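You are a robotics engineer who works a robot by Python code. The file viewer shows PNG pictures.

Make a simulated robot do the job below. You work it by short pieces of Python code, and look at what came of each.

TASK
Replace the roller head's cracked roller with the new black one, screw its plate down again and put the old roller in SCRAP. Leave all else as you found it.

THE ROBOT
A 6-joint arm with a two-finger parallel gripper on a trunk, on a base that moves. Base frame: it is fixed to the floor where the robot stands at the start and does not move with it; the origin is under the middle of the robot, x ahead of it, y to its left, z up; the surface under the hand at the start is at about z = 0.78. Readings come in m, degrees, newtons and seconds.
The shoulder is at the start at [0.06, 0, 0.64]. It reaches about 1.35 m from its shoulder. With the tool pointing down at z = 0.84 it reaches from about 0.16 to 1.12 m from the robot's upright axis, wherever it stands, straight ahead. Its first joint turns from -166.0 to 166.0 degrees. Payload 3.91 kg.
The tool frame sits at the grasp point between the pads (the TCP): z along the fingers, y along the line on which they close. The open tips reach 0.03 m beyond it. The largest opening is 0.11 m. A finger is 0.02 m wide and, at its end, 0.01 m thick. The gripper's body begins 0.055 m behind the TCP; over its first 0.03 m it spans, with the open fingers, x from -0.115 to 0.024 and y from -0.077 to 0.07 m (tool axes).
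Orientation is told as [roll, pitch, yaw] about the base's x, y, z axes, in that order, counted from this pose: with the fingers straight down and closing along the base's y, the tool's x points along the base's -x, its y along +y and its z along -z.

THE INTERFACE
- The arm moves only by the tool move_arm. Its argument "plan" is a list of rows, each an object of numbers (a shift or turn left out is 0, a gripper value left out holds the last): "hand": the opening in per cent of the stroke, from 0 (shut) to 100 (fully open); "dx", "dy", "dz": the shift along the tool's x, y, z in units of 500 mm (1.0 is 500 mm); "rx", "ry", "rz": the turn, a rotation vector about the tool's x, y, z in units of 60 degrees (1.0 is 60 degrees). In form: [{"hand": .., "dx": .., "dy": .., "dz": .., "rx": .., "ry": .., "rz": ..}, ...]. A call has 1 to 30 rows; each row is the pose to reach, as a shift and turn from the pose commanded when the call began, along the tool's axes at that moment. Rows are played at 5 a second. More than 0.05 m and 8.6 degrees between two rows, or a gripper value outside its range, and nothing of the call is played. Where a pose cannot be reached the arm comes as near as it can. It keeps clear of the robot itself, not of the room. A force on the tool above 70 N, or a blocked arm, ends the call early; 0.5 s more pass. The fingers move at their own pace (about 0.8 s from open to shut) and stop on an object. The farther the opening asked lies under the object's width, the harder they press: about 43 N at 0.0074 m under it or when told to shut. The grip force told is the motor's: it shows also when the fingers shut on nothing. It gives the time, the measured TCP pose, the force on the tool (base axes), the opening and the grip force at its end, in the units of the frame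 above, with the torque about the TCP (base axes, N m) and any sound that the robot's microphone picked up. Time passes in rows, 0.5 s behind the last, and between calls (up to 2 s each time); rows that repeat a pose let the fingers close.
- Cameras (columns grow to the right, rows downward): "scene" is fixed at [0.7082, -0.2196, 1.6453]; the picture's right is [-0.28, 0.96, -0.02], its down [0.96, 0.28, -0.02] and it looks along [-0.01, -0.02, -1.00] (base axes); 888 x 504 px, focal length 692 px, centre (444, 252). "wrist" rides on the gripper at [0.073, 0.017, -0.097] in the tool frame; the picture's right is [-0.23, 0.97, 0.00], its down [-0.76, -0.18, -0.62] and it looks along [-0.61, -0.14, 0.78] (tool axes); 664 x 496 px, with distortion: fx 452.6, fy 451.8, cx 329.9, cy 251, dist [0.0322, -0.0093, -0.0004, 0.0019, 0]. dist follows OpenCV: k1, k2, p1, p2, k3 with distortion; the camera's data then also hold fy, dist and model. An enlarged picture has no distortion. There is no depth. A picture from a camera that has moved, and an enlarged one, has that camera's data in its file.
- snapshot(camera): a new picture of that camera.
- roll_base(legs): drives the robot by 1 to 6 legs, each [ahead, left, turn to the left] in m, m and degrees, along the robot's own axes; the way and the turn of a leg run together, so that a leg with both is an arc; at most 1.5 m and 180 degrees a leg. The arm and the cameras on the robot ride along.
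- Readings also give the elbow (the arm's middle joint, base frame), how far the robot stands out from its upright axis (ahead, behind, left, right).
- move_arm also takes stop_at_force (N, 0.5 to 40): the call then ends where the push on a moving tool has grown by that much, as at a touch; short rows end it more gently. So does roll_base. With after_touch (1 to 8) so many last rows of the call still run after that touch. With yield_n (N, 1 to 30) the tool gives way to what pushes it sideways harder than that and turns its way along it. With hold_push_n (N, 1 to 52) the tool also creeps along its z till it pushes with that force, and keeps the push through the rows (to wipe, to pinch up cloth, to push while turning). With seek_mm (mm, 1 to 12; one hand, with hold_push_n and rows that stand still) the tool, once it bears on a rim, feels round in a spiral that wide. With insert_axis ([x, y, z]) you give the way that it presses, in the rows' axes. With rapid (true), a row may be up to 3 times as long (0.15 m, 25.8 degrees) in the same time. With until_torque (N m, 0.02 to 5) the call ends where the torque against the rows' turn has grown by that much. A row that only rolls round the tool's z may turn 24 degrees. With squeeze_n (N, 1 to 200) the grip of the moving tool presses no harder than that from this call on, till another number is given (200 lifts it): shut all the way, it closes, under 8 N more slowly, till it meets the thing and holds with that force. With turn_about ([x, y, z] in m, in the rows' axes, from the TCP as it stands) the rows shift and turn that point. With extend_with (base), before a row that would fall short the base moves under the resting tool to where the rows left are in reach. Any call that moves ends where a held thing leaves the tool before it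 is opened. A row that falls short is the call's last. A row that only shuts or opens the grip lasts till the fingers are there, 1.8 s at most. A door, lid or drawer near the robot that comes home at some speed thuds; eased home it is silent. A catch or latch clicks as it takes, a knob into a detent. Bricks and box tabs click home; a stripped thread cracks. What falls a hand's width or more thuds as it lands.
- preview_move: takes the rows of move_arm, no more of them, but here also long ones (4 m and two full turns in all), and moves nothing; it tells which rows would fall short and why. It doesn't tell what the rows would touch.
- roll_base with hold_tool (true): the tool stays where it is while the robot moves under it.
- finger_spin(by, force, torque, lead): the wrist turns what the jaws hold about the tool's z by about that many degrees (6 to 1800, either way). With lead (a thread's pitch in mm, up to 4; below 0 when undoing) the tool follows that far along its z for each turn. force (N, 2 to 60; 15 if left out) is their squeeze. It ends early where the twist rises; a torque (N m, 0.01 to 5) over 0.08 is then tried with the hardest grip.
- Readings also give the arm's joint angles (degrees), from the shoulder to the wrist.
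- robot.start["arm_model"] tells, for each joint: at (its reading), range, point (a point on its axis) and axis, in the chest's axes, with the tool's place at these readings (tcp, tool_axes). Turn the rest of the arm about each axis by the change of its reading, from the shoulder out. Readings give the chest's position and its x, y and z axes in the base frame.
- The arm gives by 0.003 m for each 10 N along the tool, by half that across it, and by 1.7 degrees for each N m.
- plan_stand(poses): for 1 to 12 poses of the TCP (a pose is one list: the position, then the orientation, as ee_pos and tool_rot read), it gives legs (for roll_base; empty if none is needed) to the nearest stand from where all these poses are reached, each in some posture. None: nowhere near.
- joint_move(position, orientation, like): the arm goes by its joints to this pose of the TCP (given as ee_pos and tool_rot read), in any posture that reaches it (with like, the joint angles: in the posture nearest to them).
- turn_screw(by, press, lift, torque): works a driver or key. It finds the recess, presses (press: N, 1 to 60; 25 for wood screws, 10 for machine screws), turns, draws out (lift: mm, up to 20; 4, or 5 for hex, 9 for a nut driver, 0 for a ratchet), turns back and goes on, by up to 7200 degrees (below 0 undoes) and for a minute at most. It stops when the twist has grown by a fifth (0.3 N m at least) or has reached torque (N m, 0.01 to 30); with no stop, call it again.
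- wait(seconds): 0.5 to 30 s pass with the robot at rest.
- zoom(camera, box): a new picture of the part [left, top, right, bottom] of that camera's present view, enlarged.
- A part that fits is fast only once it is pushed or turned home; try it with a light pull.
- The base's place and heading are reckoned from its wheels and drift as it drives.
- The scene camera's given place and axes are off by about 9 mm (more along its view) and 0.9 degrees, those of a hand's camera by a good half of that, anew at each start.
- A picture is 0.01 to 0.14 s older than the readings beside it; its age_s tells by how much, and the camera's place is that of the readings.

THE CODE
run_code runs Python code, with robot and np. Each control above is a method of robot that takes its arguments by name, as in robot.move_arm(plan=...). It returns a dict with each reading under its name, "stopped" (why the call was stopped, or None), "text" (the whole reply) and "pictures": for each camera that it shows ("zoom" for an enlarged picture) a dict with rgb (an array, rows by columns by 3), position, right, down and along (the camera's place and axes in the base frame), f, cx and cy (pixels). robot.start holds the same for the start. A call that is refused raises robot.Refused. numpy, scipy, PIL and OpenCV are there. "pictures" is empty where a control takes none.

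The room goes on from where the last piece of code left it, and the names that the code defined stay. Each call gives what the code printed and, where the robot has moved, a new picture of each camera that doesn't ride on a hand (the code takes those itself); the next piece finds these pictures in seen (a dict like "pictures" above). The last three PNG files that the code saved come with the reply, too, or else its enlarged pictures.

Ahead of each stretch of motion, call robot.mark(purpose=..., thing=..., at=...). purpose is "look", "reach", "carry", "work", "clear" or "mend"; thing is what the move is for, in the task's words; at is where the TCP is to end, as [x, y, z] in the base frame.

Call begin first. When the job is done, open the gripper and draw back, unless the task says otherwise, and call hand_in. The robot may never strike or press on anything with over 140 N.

Request:
begin()

```text
The code runs in /workdir/runs/start0.
clock: 0.0
ee_pos: [0.6744, 0.0995, 0.9555]
tool_rot: [-0.1, 0.0, 0.1]
wrist_force: [-0.3, 0.5, -0.3]
wrist_torque: [0.01, -0.01, -0.02]
gripper_width: 0.1101
grasp_force: 0.1
joint angles: [-9.3, 2.6, 0.0, 99.3, 0.0, 77.9, 9.3]
elbow: [0.1337, 0.0122, 1.23]
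robot x, y, heading: [-0.0009, -0.0014, 0.2]
stands out: [0.796, 0.305, 0.305, 0.305]
chest position: [0.0613, 0.0004, 0.6397]
chest axes: [[1.0, 0.0, -0.0032], [0.0, 1.0, -0.0004], [0.0032, 0.0004, 1.0]]
at 0 s; pictures: scene
```

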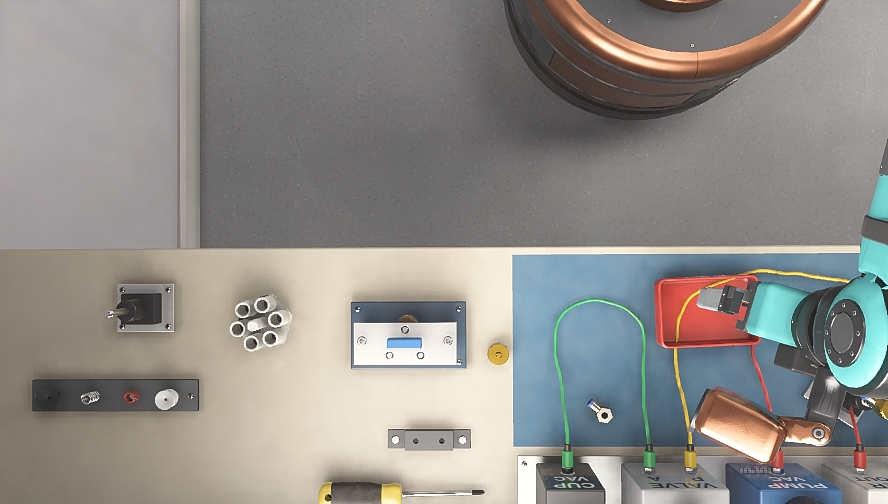

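```python
print(robot.start.keys())
print(robot.start['text'])
print(robot.start['arm_model'])
from PIL import Image
def sv(p,name): Image.fromarray(p['rgb']).save(name)
r=robot.zoom(camera='scene',box=[330,270,530,390]); sv(r['pictures']['zoom'],'a.png')
r=robot.zoom(camera='scene',box=[0,260,320,450]); sv(r['pictures']['zoom'],'b.png')
r=robot.snapshot(camera='wrist'); sv(r['pictures']['wrist'],'c.png')
print({k:v for k,v in r['pictures']['wrist'].items() if k!='rgb'})
```

```text
dict_keys(['stopped', 'text', 'clock', 'ee_pos', 'tool_rot', 'wrist_force', 'wrist_torque', 'gripper_width', 'grasp_force', 'joint angles', 'elbow', 'robot x, y, heading', 'stands out', 'chest position', 'chest axes', 'pictures', 'arm_model'])
clock: 0.0
ee_pos: [0.6744, 0.0995, 0.9555]
tool_rot: [-0.1, 0.0, 0.1]
wrist_force: [-0.3, 0.5, -0.3]
wrist_torque: [0.01, -0.01, -0.02]
gripper_width: 0.1101
grasp_force: 0.1
joint angles: [-9.3, 2.6, 0.0, 99.3, 0.0, 77.9, 9.3]
elbow: [0.1337, 0.0122, 1.23]
robot x, y, heading: [-0.0009, -0.0014, 0.2]
stands out: [0.796, 0.305, 0.305, 0.305]
chest position: [0.0613, 0.0004, 0.6397]
chest axes: [[1.0, 0.0, -0.0032], [0.0, 1.0, -0.0004], [0.0032, 0.0004, 1.0]]
{'at': [-9.29, 2.59, 0.0, 99.32, -0.03, 77.93, 9.34], 'range': [[-164.0, 164.0], [-84.0, 118.0], [0.0, 0.0], [2.0, 147.0], [-164.0, 164.0], [-115.0, 115.0], [-172.0, 172.0]], 'point': [[-0.0016, -0.0002, -0.1493], [-0.0021, -0.0002, 0.0007], [0.0053, 0.001, 0.1784], [0.068, 0.0113, 0.5911], [0.2465, 0.0405, 0.6008], [0.6061, 0.0994, 0.5252], [0.6065, 0.0994, 0.4552]], 'axis': [[0.0032, 0.0004, -1.0], [-0.1615, 0.9869, -0.0002], [0.0, 0.0, 0.0], [-0.1615, 0.9869, -0.0002], [0.9663, 0.1581, -0.2031], [-0.1616, 0.9869, -0.0006], [0.0061, 0.0004, -1.0]], 'slides': [False, False, False, False, False, False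, False], 'tcp': [0.6073, 0.0995, 0.3202], 'tool_axes': [[-1.0, 0.0008, -0.0061], [0.0008, 1.0, 0.0004], [0.0061, 0.0004, -1.0]]}
{'position': array([0.6015, 0.1169, 1.0514]), 'right': array([ 2.294e-01,  9.734e-01, -9.000e-04]), 'down': array([ 0.7612, -0.1789,  0.6234]), 'along': array([ 0.6066, -0.1437, -0.7819]), 'f': 452.6, 'cx': 329.9, 'cy': 251.0, 'fy': 451.8, 'dist': array([ 0.0322, -0.0093, -0.0004,  0.0019,  0.    ]), 'model': 'radial', 'age_s': 0.043}
at 0 s; pictures: a.png, b.png, c.png
```

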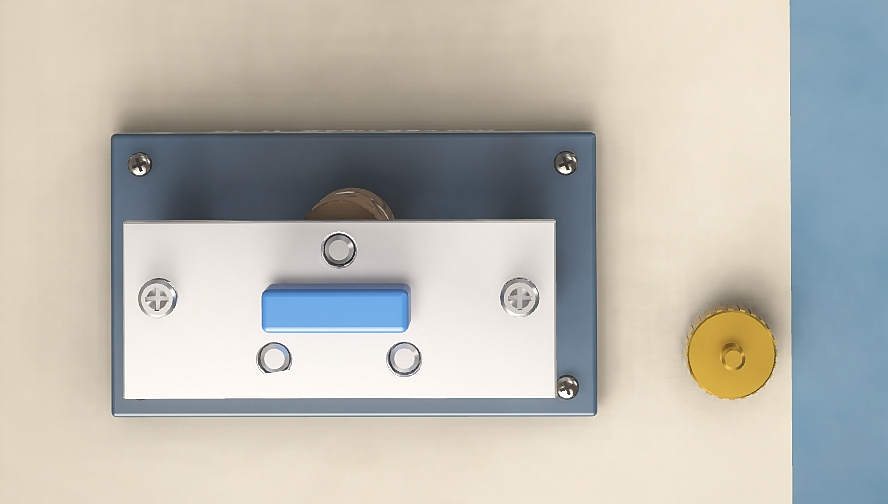

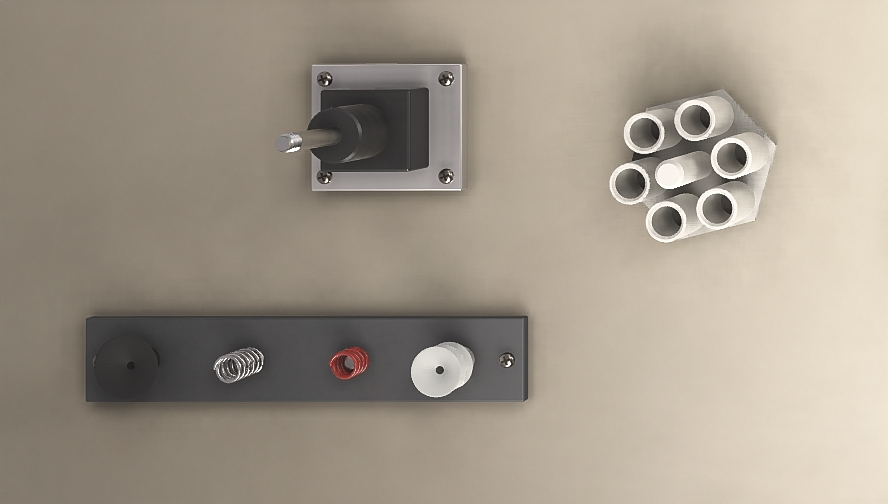

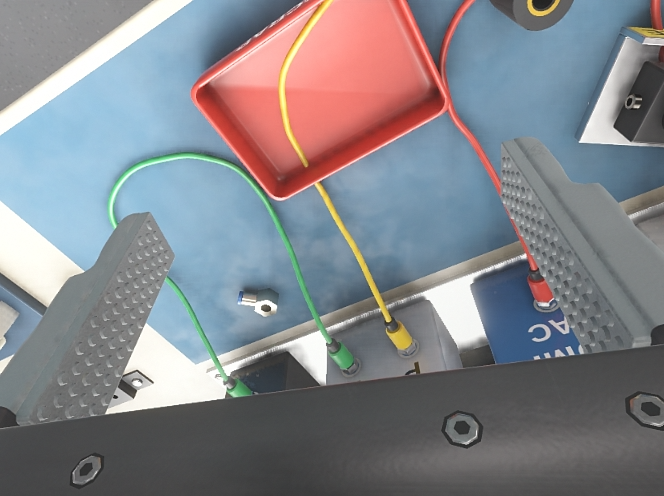

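```python
r=robot.zoom(camera='scene',box=[300,400,500,504]); sv(r['pictures']['zoom'],'a.png')
print({k:v for k,v in r['pictures']['zoom'].items() if k!='rgb'})
r=robot.zoom(camera='scene',box=[600,240,888,420]); sv(r['pictures']['zoom'],'b.png')
r=robot.snapshot(camera='scene'); S0=r['pictures']['scene']
Image.fromarray(S0['rgb']).resize((1776,1008),Image.LANCZOS).save('c.png')
print({k:v for k,v in S0.items() if k!='rgb'})
```

```text
{'position': array([ 0.7082, -0.2196,  1.6453]), 'right': array([-0.284 ,  0.9587, -0.0169]), 'down': array([ 0.9588,  0.2837, -0.0158]), 'along': array([-0.0104, -0.0207, -0.9997]), 'f': 3074.1, 'cx': 639.4, 'cy': -614.9, 'age_s': 0.021}
{'position': array([ 0.7082, -0.2196,  1.6453]), 'right': array([-0.284 ,  0.9587, -0.0169]), 'down': array([ 0.9588,  0.2837, -0.0158]), 'along': array([-0.0104, -0.0207, -0.9997]), 'f': 692.4, 'cx': 444.0, 'cy': 252.0, 'age_s': 0.021}
at 0 s; pictures: a.png, b.png, c.png
```

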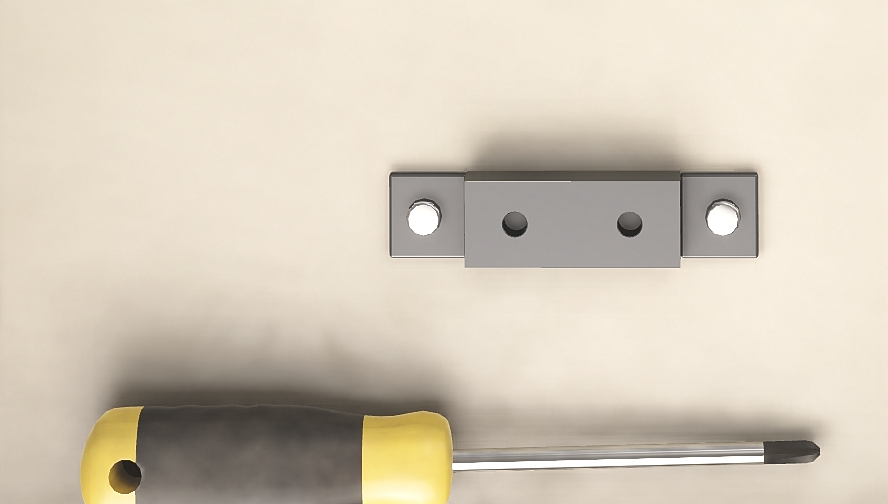

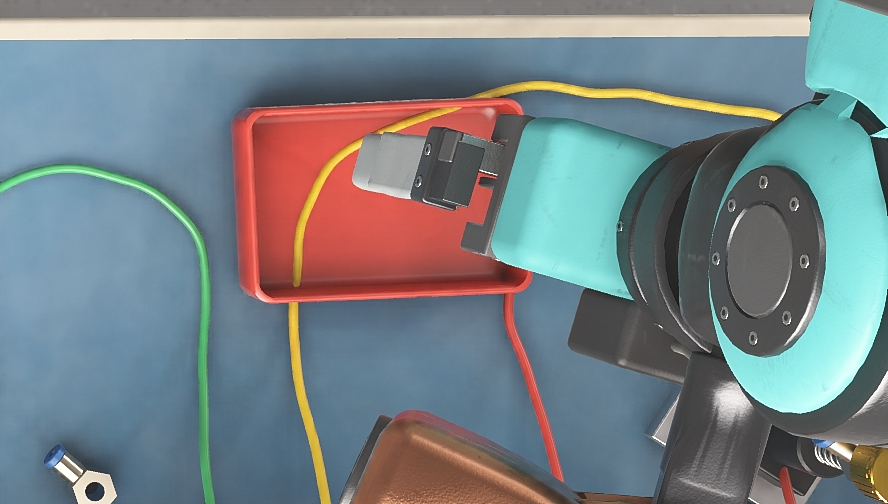

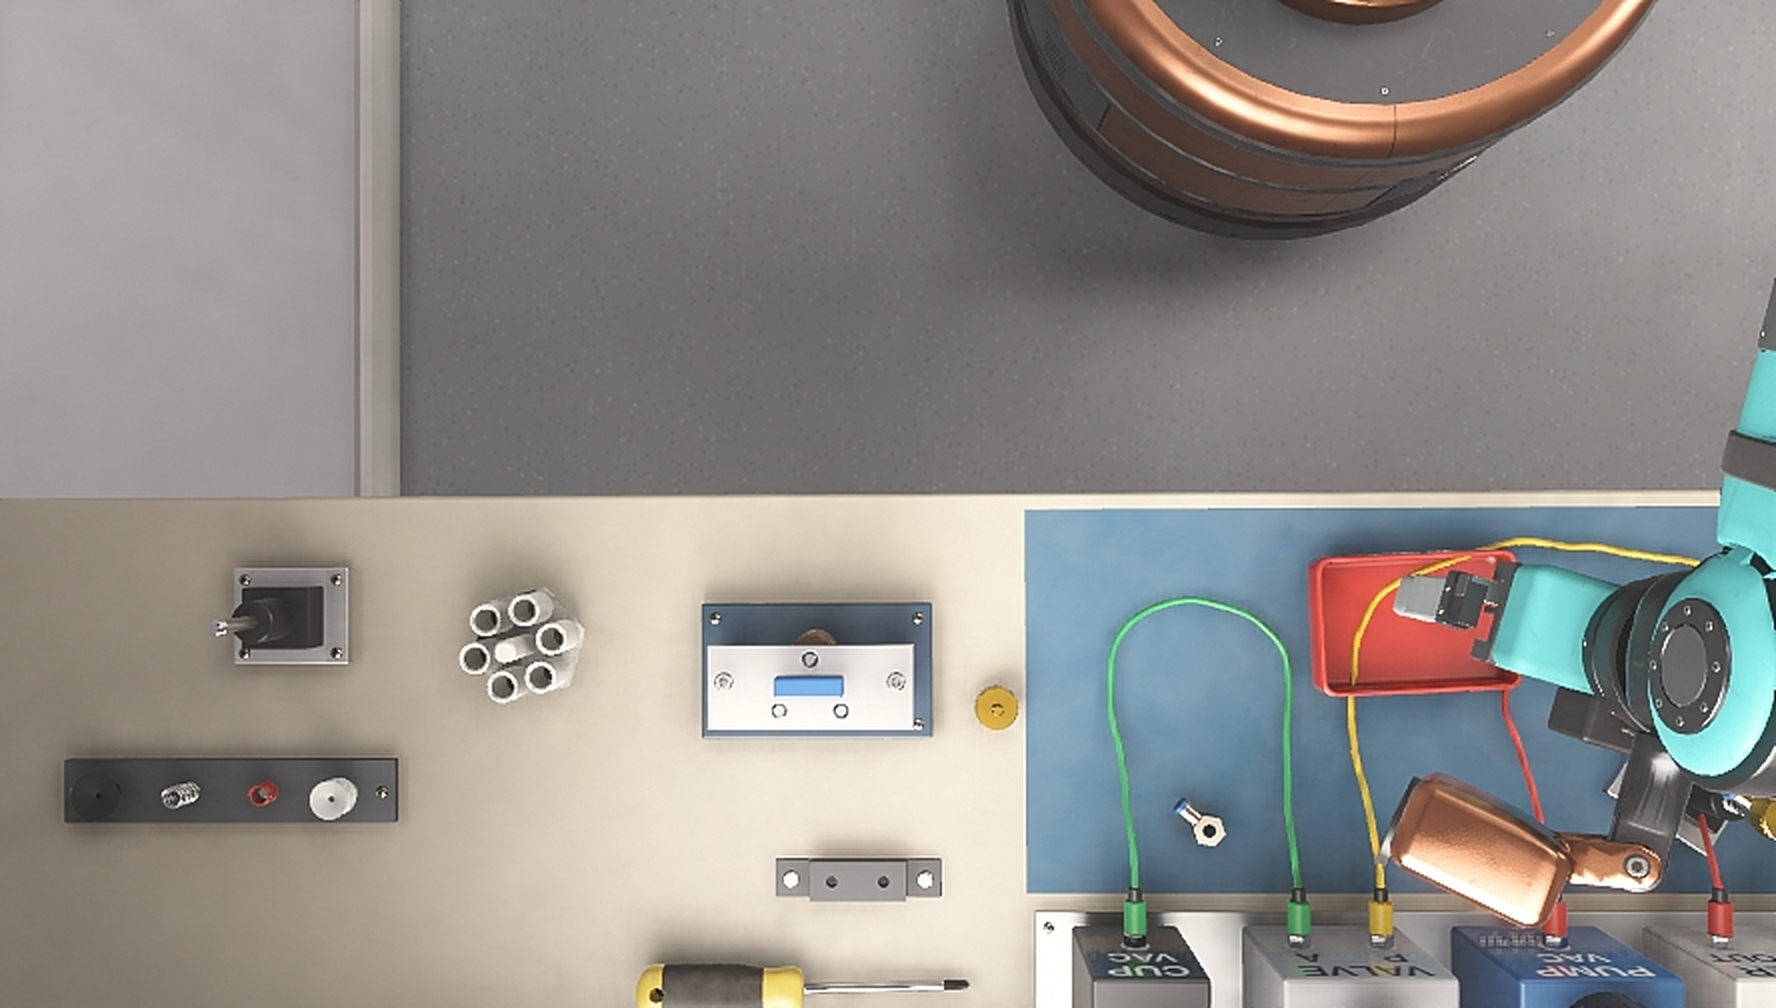

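```python
r=robot.zoom(camera='wrist',box=[180,0,340,120]); sv(r['pictures']['zoom'],'a.png')
r=robot.zoom(camera='scene',box=[345,295,475,375]); sv(r['pictures']['zoom'],'b.png'); Zhead=r['pictures']['zoom']
print({k:v for k,v in Zhead.items() if k!='rgb'},Zhead['rgb'].shape)
r=robot.zoom(camera='scene',box=[20,360,168,444]); Zrack=r['pictures']['zoom']
im=Zrack['rgb'].astype(float); Image.fromarray(np.clip(255*(im/255)**0.5,0,255).astype('uint8')).save('c.png')
```

```text
{'position': array([ 0.7082, -0.2196,  1.6453]), 'right': array([-0.284 ,  0.9587, -0.0169]), 'down': array([ 0.9588,  0.2837, -0.0158]), 'along': array([-0.0104, -0.0207, -0.9997]), 'f': 4361.9, 'cx': 658.2, 'cy': -270.9, 'age_s': 0.021} (504, 888, 3)
at 0 s; pictures: a.png, b.png, c.png
```

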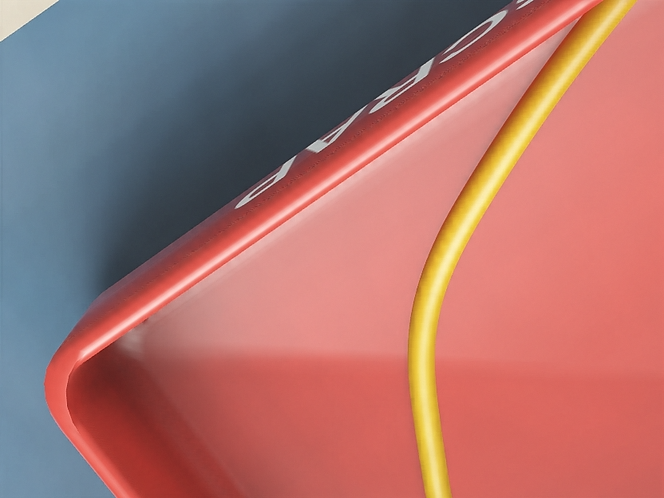

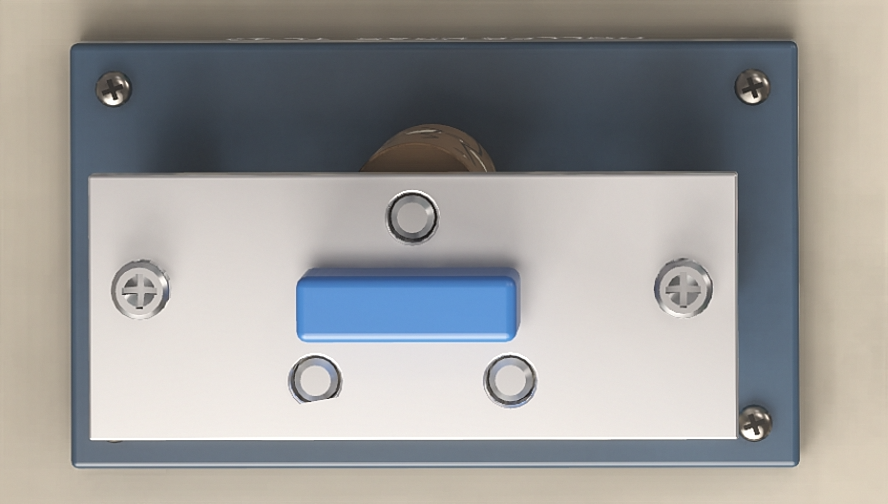

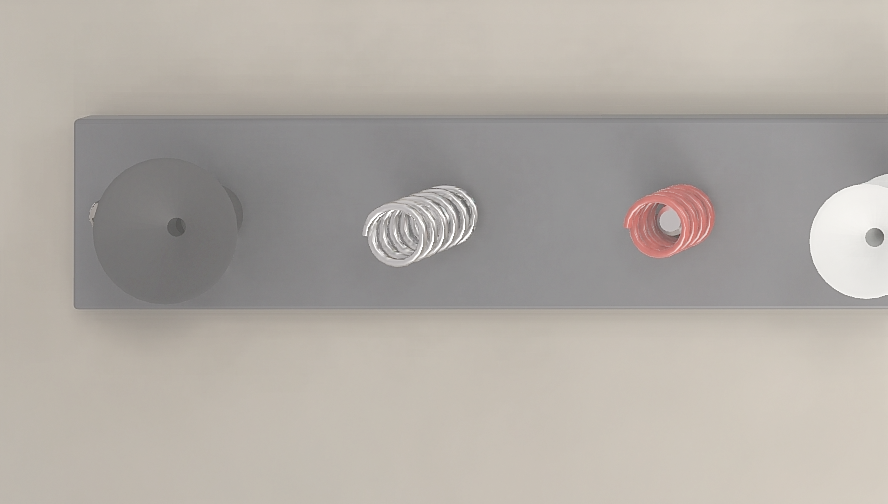

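```python
import cv2
from scipy.spatial.transform import Rotation as Rot
def ray(p,u,v):
    if 'dist' in p and p.get('dist') is not None:
        K=np.array([[p['f'],0,p['cx']],[0,p.get('fy',p['f']),p['cy']],[0,0,1]])
        x,y=cv2.undistortPoints(np.array([[[u,v]]],float),K,np.array(p['dist'],float))[0,0]
    else:
        x=(u-p['cx'])/p['f']; y=(v-p['cy'])/p.get('fy',p['f'])
    d=x*np.array(p['right'])+y*np.array(p['down'])+np.array(p['along'])
    return np.array(p['position']),d/np.linalg.norm(d)
def onz(p,u,v,z):
    o,d=ray(p,u,v); return o+d*(z-o[2])/d[2]
np.set_printoptions(precision=4,suppress=True)
W0=robot.snapshot(camera='wrist')['pictures']['wrist']
for n,(u,v,z) in dict(screwL=(362,340,.84),screwR=(448,340,.84),block=(429,441,.8),butt=(319,498,.795),tip=(484,492,.785),tray=(708,313,.79),hexh=(256,325,.83),yellow=(498,354,.79),edgeL=(0,249,.78),edgeR=(850,246,.78)).items():
    print(n,onz(S0,u,v,z))
print('roller',onz(W0,543,2,.81))
r=robot.zoom(camera='wrist',box=[464,0,664,150]); sv(r['pictures']['zoom'],'a.png')
r=robot.zoom(camera='wrist',box=[0,260,200,410]); sv(r['pictures']['zoom'],'b.png')
r=robot.zoom(camera='scene',box=[200,280,348,364]); sv(r['pictures']['zoom'],'c.png')
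```

```text
screwL [ 0.8251 -0.2987  0.84  ]
screwR [ 0.7965 -0.2028  0.84  ]
block [ 0.925  -0.1893  0.8   ]
butt [ 1.0319 -0.2985  0.795 ]
tip [ 0.9694 -0.1059  0.785 ]
tray [0.6792 0.0943 0.79  ]
hexh [ 0.8454 -0.425   0.83  ]
yellow [ 0.8009 -0.1379  0.79  ]
edgeL [ 0.8548 -0.7768  0.78  ]
edgeR [0.5494 0.2424 0.78  ]
roller [0.6661 0.2038 0.81  ]
at 0 s; pictures: a.png, b.png, c.png
```

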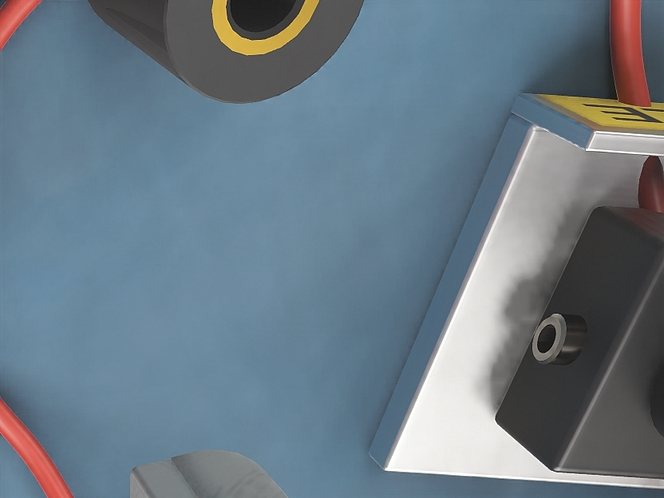

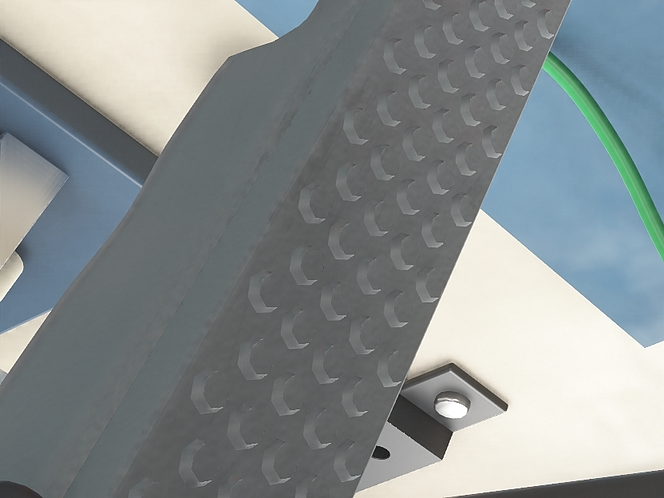

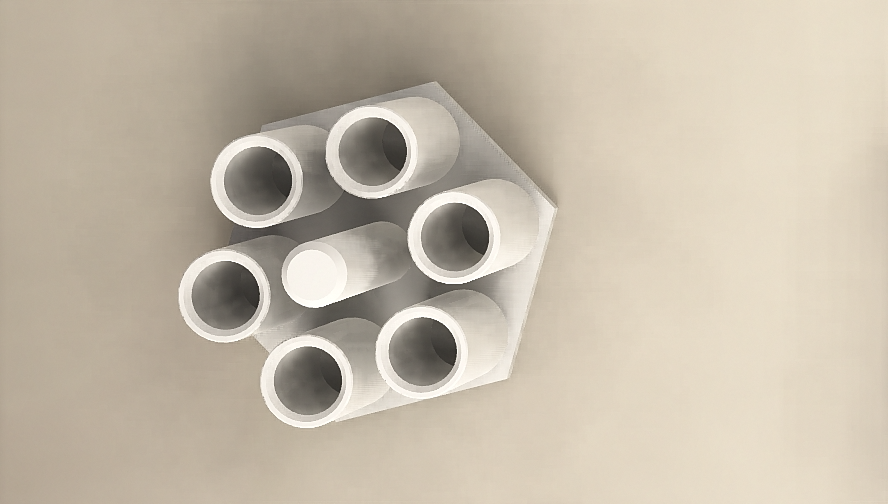

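```python
from scipy.spatial.transform import Slerp
R0=np.diag([-1.,1,-1])
def RR(rpy): return Rot.from_euler('xyz',rpy,degrees=True).as_matrix()@R0
def RPY(R): return Rot.from_matrix(R@R0.T).as_euler('xyz',degrees=True)
last=robot.start
def cur(): return np.array(last['ee_pos'],float),RR(last['tool_rot'])
def row(p0,Ra,p,R,hand=None):
    d=Ra.T@(p-p0)/0.5; rv=Rot.from_matrix(Ra.T@R).as_rotvec(degrees=True)/60
    o=dict(dx=float(d[0]),dy=float(d[1]),dz=float(d[2]),rx=float(rv[0]),ry=float(rv[1]),rz=float(rv[2]))
    if hand is not None: o['hand']=float(hand)
    return o
def plan_path(wps,step=0.045,ang=8.0,blend=0.03,hand=None,hspan=(0,1),start=None):
    """wps: [(pos,rpy or R)], corners rounded, eased ends"""
    p0,Ra=start if start is not None else cur()
    P=[p0]+[np.array(w[0],float) for w in wps]
    Rs=[Ra]+[(RR(w[1]) if np.ndim(w[1])==1 else np.array(w[1])) for w in wps]
    cost=[max(np.linalg.norm(P[i+1]-P[i])/step,np.degrees(Rot.from_matrix(Rs[i].T@Rs[i+1]).magnitude())/ang,1e-4) for i in range(len(wps))]
    T=np.r_[0,np.cumsum(cost)]; sl=Slerp(T,Rot.from_matrix(Rs)); P=np.array(P)
    f=lambda t: np.array([np.interp(t,T,P[:,k]) for k in range(3)])
    def fs(t):
        w=min(blend/step,t,T[-1]-t)
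        return np.mean([f(t+s) for s in np.linspace(-w,w,11)],0)
    n=1
    while True:
        v=np.minimum(1,np.minimum((np.arange(n)+1)/2.5,(n-np.arange(n))/3.))
        if v.sum()>=T[-1]: break
        n+=1
    ts=np.minimum(np.cumsum(v)/v.sum()*T[-1],T[-1])
    h0=last['gripper_width']/0.11*100
    rows=[]
    for t in ts:
        h=None
        if hand is not None:
            a=np.clip((t/T[-1]-hspan[0])/(hspan[1]-hspan[0]),0,1)
            if a>0: h=float(np.clip(h0+(hand-h0)*a,0,100))
        rows.append(row(p0,Ra,fs(t),sl(t).as_matrix(),h))
    return rows
def show(r):
    print('t',r['clock'],'pos',r['ee_pos'],'rot',r['tool_rot'],'F',r['wrist_force'],'T',r['wrist_torque'],'w',r['gripper_width'],'g',r['grasp_force'],'stop',r['stopped'])
    known=('clock','ee_pos','tool_rot','wrist_','gripper_w','grasp_f','elbow','robot x','stands','chest')
    for l in r['text'].split('\n'):
        if not l.startswith(known): print('   ',l)
def mv(rows,**k):
    global last
    r=robot.move_arm(plan=rows,**k); last=r; show(r); return r
def go(wps,kw={},**k):
    rows=plan_path(wps,**k); assert len(rows)<=30,len(rows)
    return mv(rows,**kw)
def snap(name=None,cam='wrist'):
    p=robot.snapshot(camera=cam)['pictures'][cam]
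    if name: sv(p,name)
    return p
def zm(cam,box,name=None):
    p=robot.zoom(camera=cam,box=[int(b) for b in box])['pictures']['zoom']
    if name: sv(p,name)
    return p
tgt=[0.56,0.08,1.25]
robot.mark(purpose='look',thing='screwdriver and new black roller',at=tgt)
r=go([(tgt,[0,0,28])])
W1=snap(); Image.fromarray(W1['rgb']).rotate(180).resize((1328,992),Image.LANCZOS).save('a.png')
```

```text
t 3.2 pos [0.5571, 0.082, 1.2519] rot [0.1, -0.1, 27.8] F [0.1, -0.4, 0.0] T [-0.02, 0.0, 0.0] w 0.1101 g 0.2 stop None
    joint angles: [-9.3, -4.5, 0.0, 75.3, 0.1, 109.1, -18.5]
    joints allow a turn about the tool's z of: [160.0, -130.0]
at 3 s; pictures: scene, a.png
```

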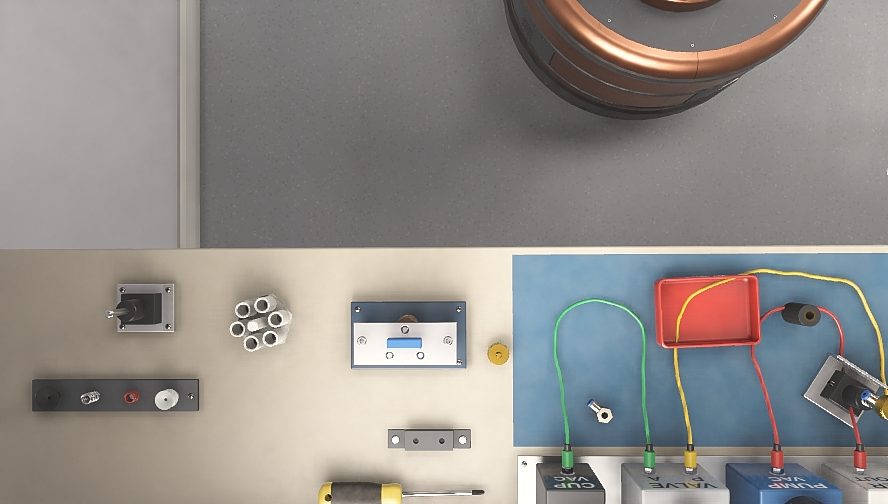

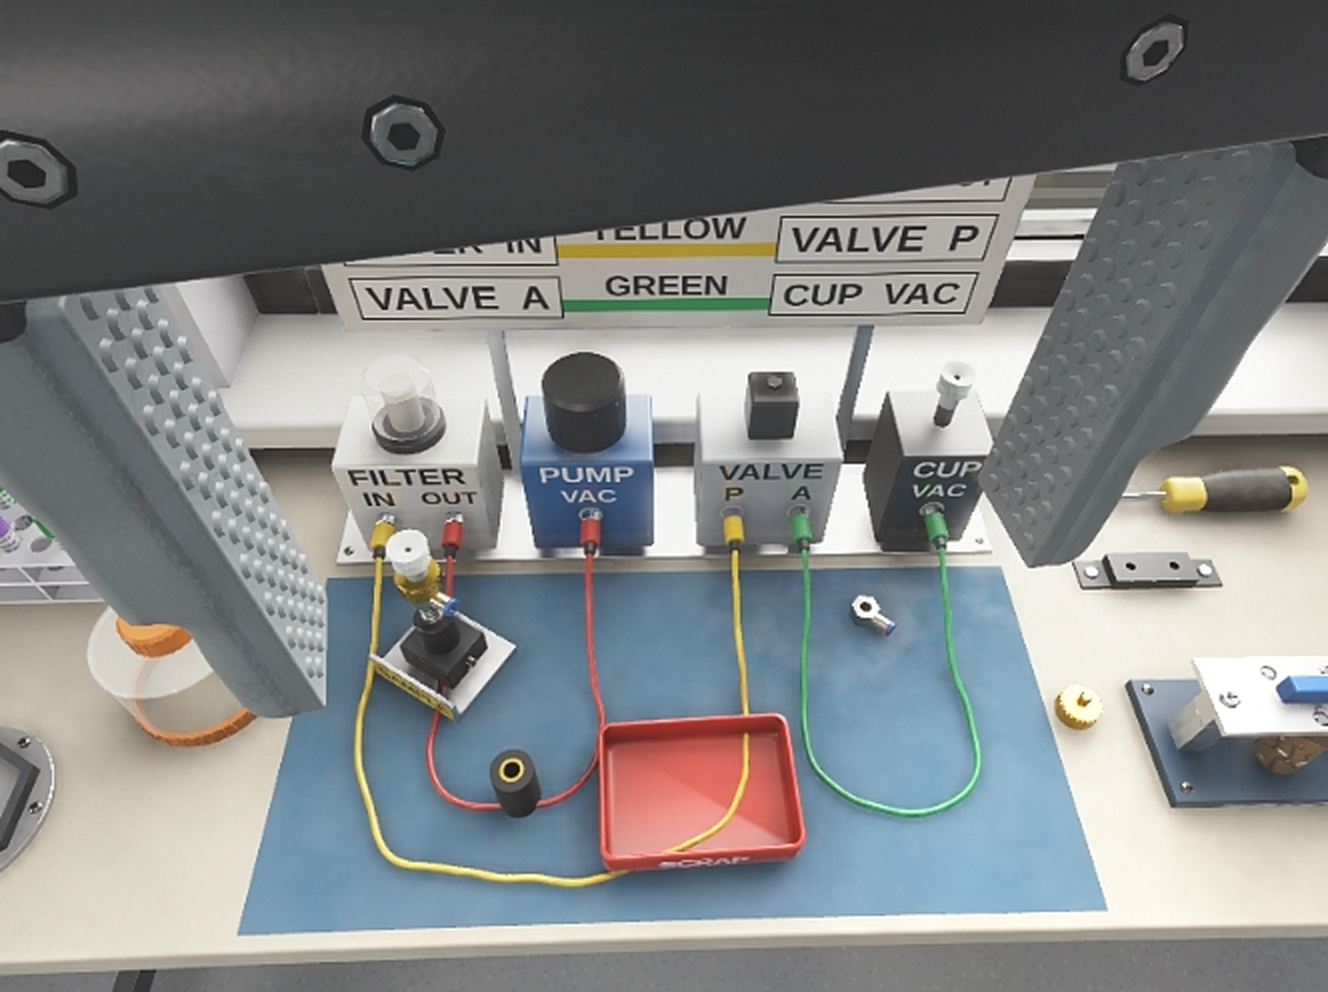

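```python
def zw(box,name):
    p=zm('wrist',box); Image.fromarray(p['rgb']).rotate(180).save(name); return p
Z1a=zw([504,40,664,260],'a.png')
Z1b=zw([0,190,140,295],'b.png')
Z1c=zw([0,80,150,190],'c.png')
```

```text
at 3 s; pictures: a.png, b.png, c.png
```

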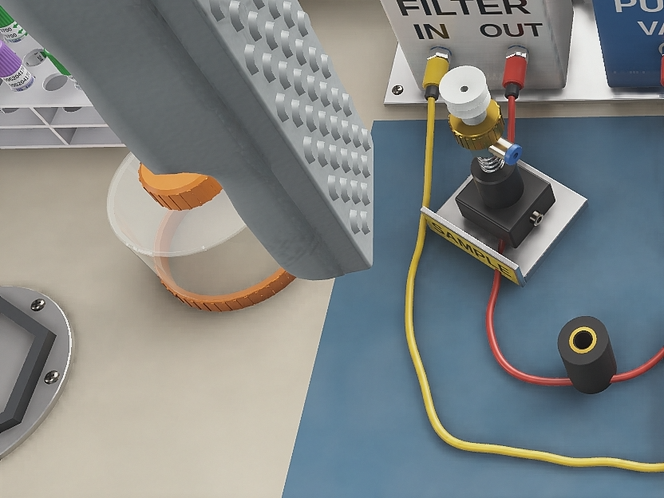

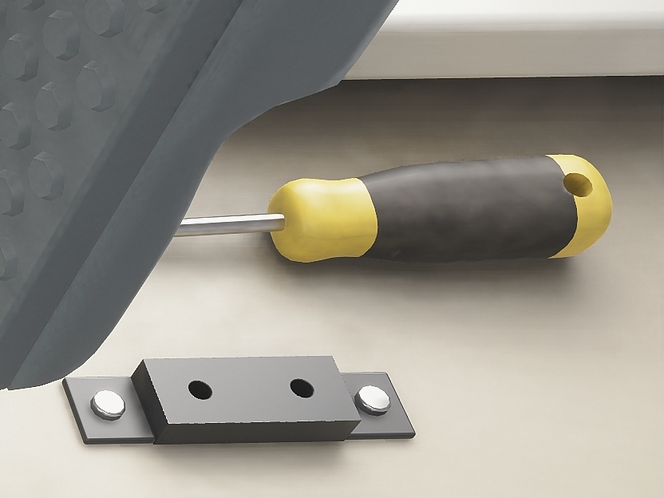

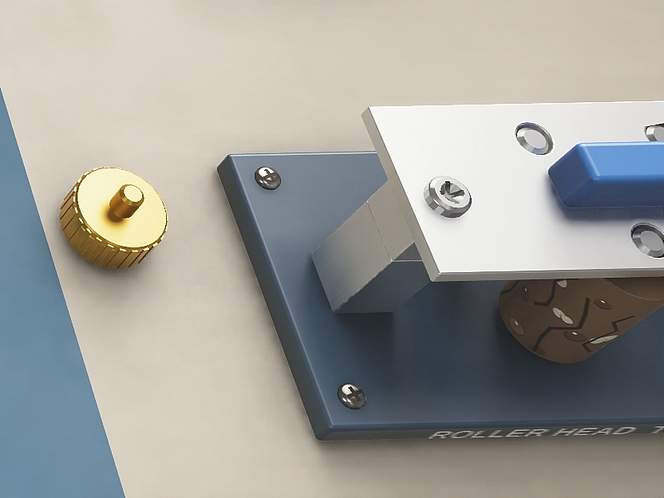

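```python
print(onz(W1,664,95,0.79))
R=RR([0,0,72])@Rot.from_euler('y',-8,degrees=True).as_matrix()
print(R[:,2])
tgt=[0.56,0.14,1.22]
robot.mark(purpose='look',thing='screwdriver holder',at=tgt)
r=go([(tgt,R)])
W2=snap(); Image.fromarray(W2['rgb']).rotate(180).resize((1328,992),Image.LANCZOS).save('a.png')
```

```text
[0.577  0.5079 0.79  ]
[ 0.043   0.1324 -0.9903]
t 5.3 pos [0.56, 0.1408, 1.2176] rot [0.1, -7.9, 72.2] F [0.1, 0.3, -0.3] T [-0.03, -0.02, 0.01] w 0.1101 g 0.1 stop None
    joint angles: [-12.9, -5.9, 0.0, 80.6, 6.9, 101.0, -57.7]
    joints allow a turn about the tool's z of: [220.0, -110.0]
at 5 s; pictures: scene, a.png
```

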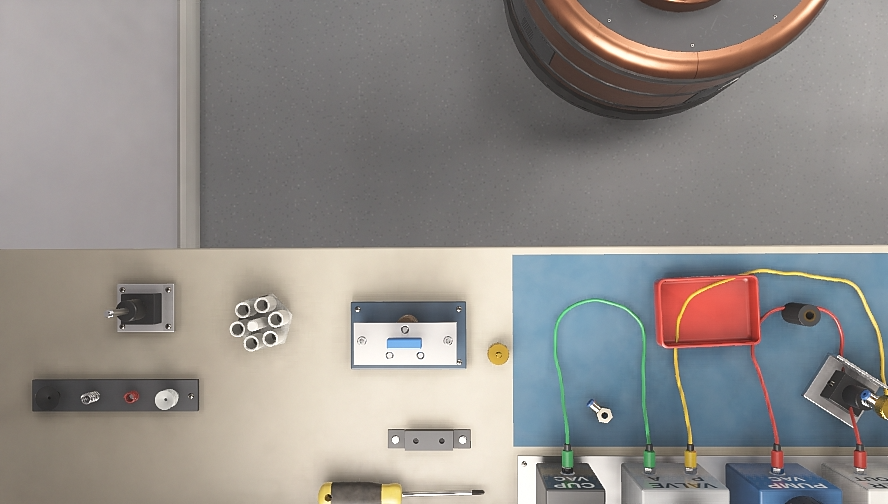

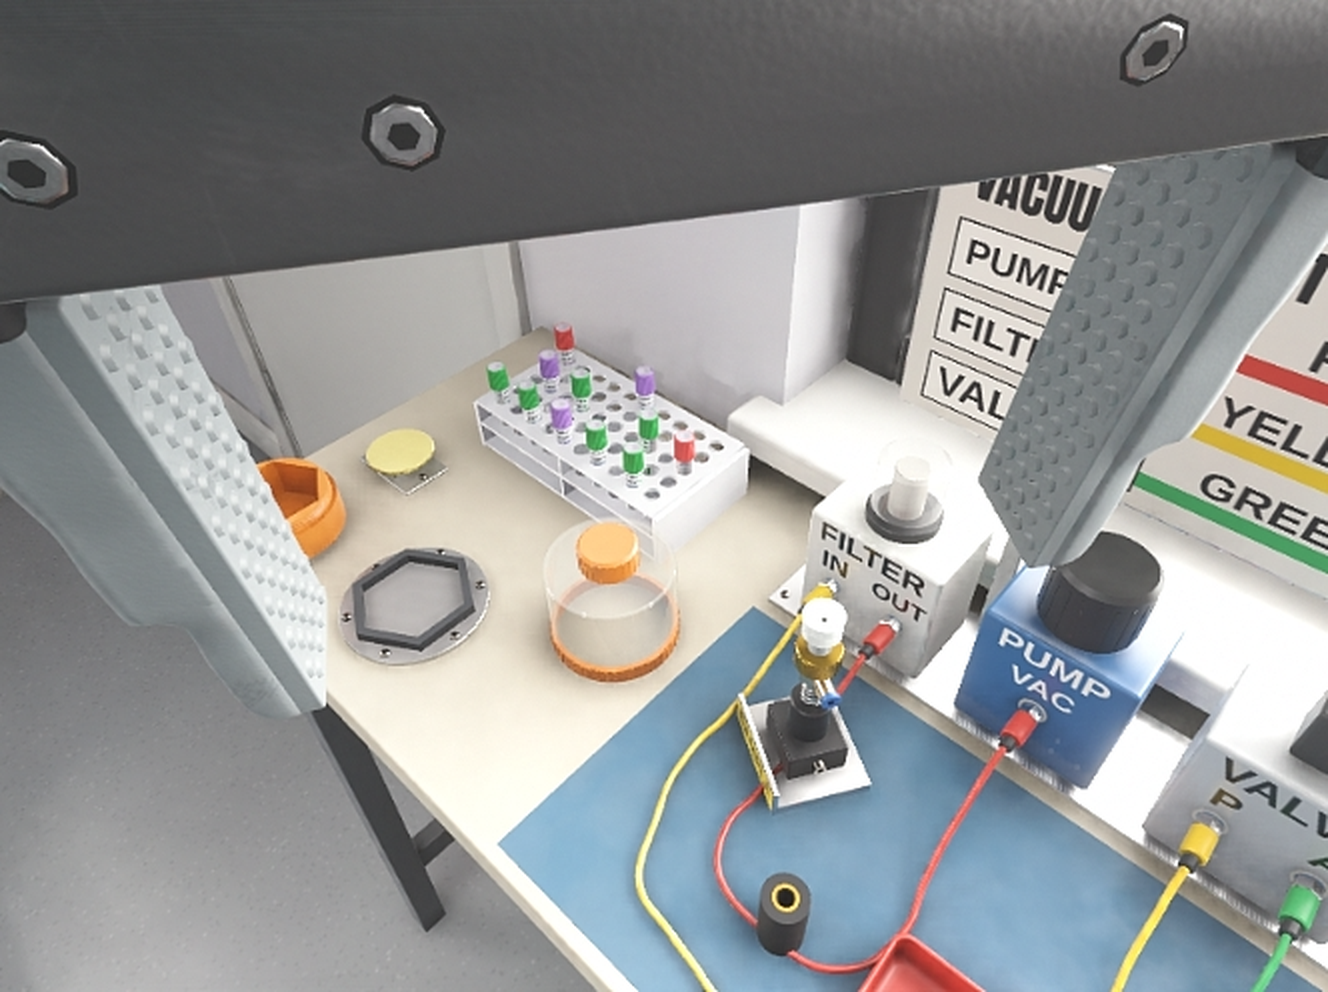

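```python
import time
U=np.array([-0.284,0.9588,0]);V=np.array([0.9588,0.284,0]);Z=np.array([0,0,1.])
def B(u,v,z): return u*U+v*V+z*Z
def uvz(p): p=np.array(p); return np.array([p@U,p@V,p[2]])
def mosaic(cam,n=3):
    W,H=(664,496) if cam=='wrist' else (888,504)
    ref=snap(cam=cam); f=ref['f']*n; cx=W*n/2; cy=H*n/2
    out=np.zeros((H*n,W*n,3),np.uint8)
    for i in range(n):
        for j in range(n):
            p=zm(cam,[max(0,W*i/n-6),max(0,H*j/n-5),min(W,W*(i+1)/n+6),min(H,H*(j+1)/n+5)])
            s=f/p['f']; sy=f/p.get('fy',p['f'])
            M=np.array([[s,0,cx-s*p['cx']],[0,sy,cy-sy*p['cy']]])
            w=cv2.warpAffine(p['rgb'],M,(W*n,H*n),flags=cv2.INTER_CUBIC)
            m=cv2.warpAffine(np.full(p['rgb'].shape[:2],255,np.uint8),M,(W*n,H*n)); m=cv2.erode(m,np.ones((5,5)))==255
            out[m]=w[m]
    return dict(rgb=out,f=f,cx=cx,cy=cy,position=p['position'],right=p['right'],down=p['down'],along=p['along'],ee=cur())
t=time.time(); M2=mosaic('wrist'); print(time.time()-t)
Zr2=zm('wrist',[220,0,331,83],'b.png'); Zr2['ee']=cur(); print({k:v for k,v in Zr2.items() if k!='rgb'})
MS=mosaic('scene',4); ZrS=zm('scene',[728,270,876,354],'c.png')
ZblkS=zm('scene',[355,420,503,504]); ZhdlS=zm('scene',[300,420,448,504])
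tgt=B(-0.47,0.68,1.0); print(tgt,uvz([0.81,-0.25,0]),uvz([0.925,-0.189,0]),uvz([1.032,-0.2985,0]))
robot.mark(purpose='reach',thing='screwdriver',at=list(tgt))
r=go([(tgt,[0,0,20])])
M3=mosaic('wrist'); sv(M3,'a.png')
```

```text
13.956807851791382
{'position': array([0.5166, 0.0629, 1.304 ]), 'right': array([-0.859 ,  0.5108,  0.0321]), 'down': array([0.3734, 0.5827, 0.7218]), 'along': array([ 0.35  ,  0.632 , -0.6914]), 'f': 2721.0, 'cx': 658.2, 'cy': 1498.9, 'age_s': 0.021, 'ee': (array([0.56  , 0.1408, 1.2176]), array([[-0.3028, -0.9522,  0.0404],
       [-0.9431,  0.3055,  0.1314],
       [-0.1374,  0.0017, -0.9905]]))}
[ 0.7855 -0.2575  1.    ] [-0.4697  0.7056  0.    ] [-0.4439  0.8332  0.    ] [-0.5793  0.9047  0.    ]
t 9.3 pos [0.7824, -0.2582, 0.9999] rot [-0.1, -0.1, 19.8] F [0.0, -0.8, -0.1] T [-0.01, 0.01, 0.02] w 0.1101 g 0.2 stop None
    joint angles: [19.7, 16.6, 0.0, 76.7, 0.0, 86.3, -39.6]
    joints allow a turn about the tool's z of: [210.0, -130.0]
at 9 s; pictures: scene, b.png, c.png, a.png
```

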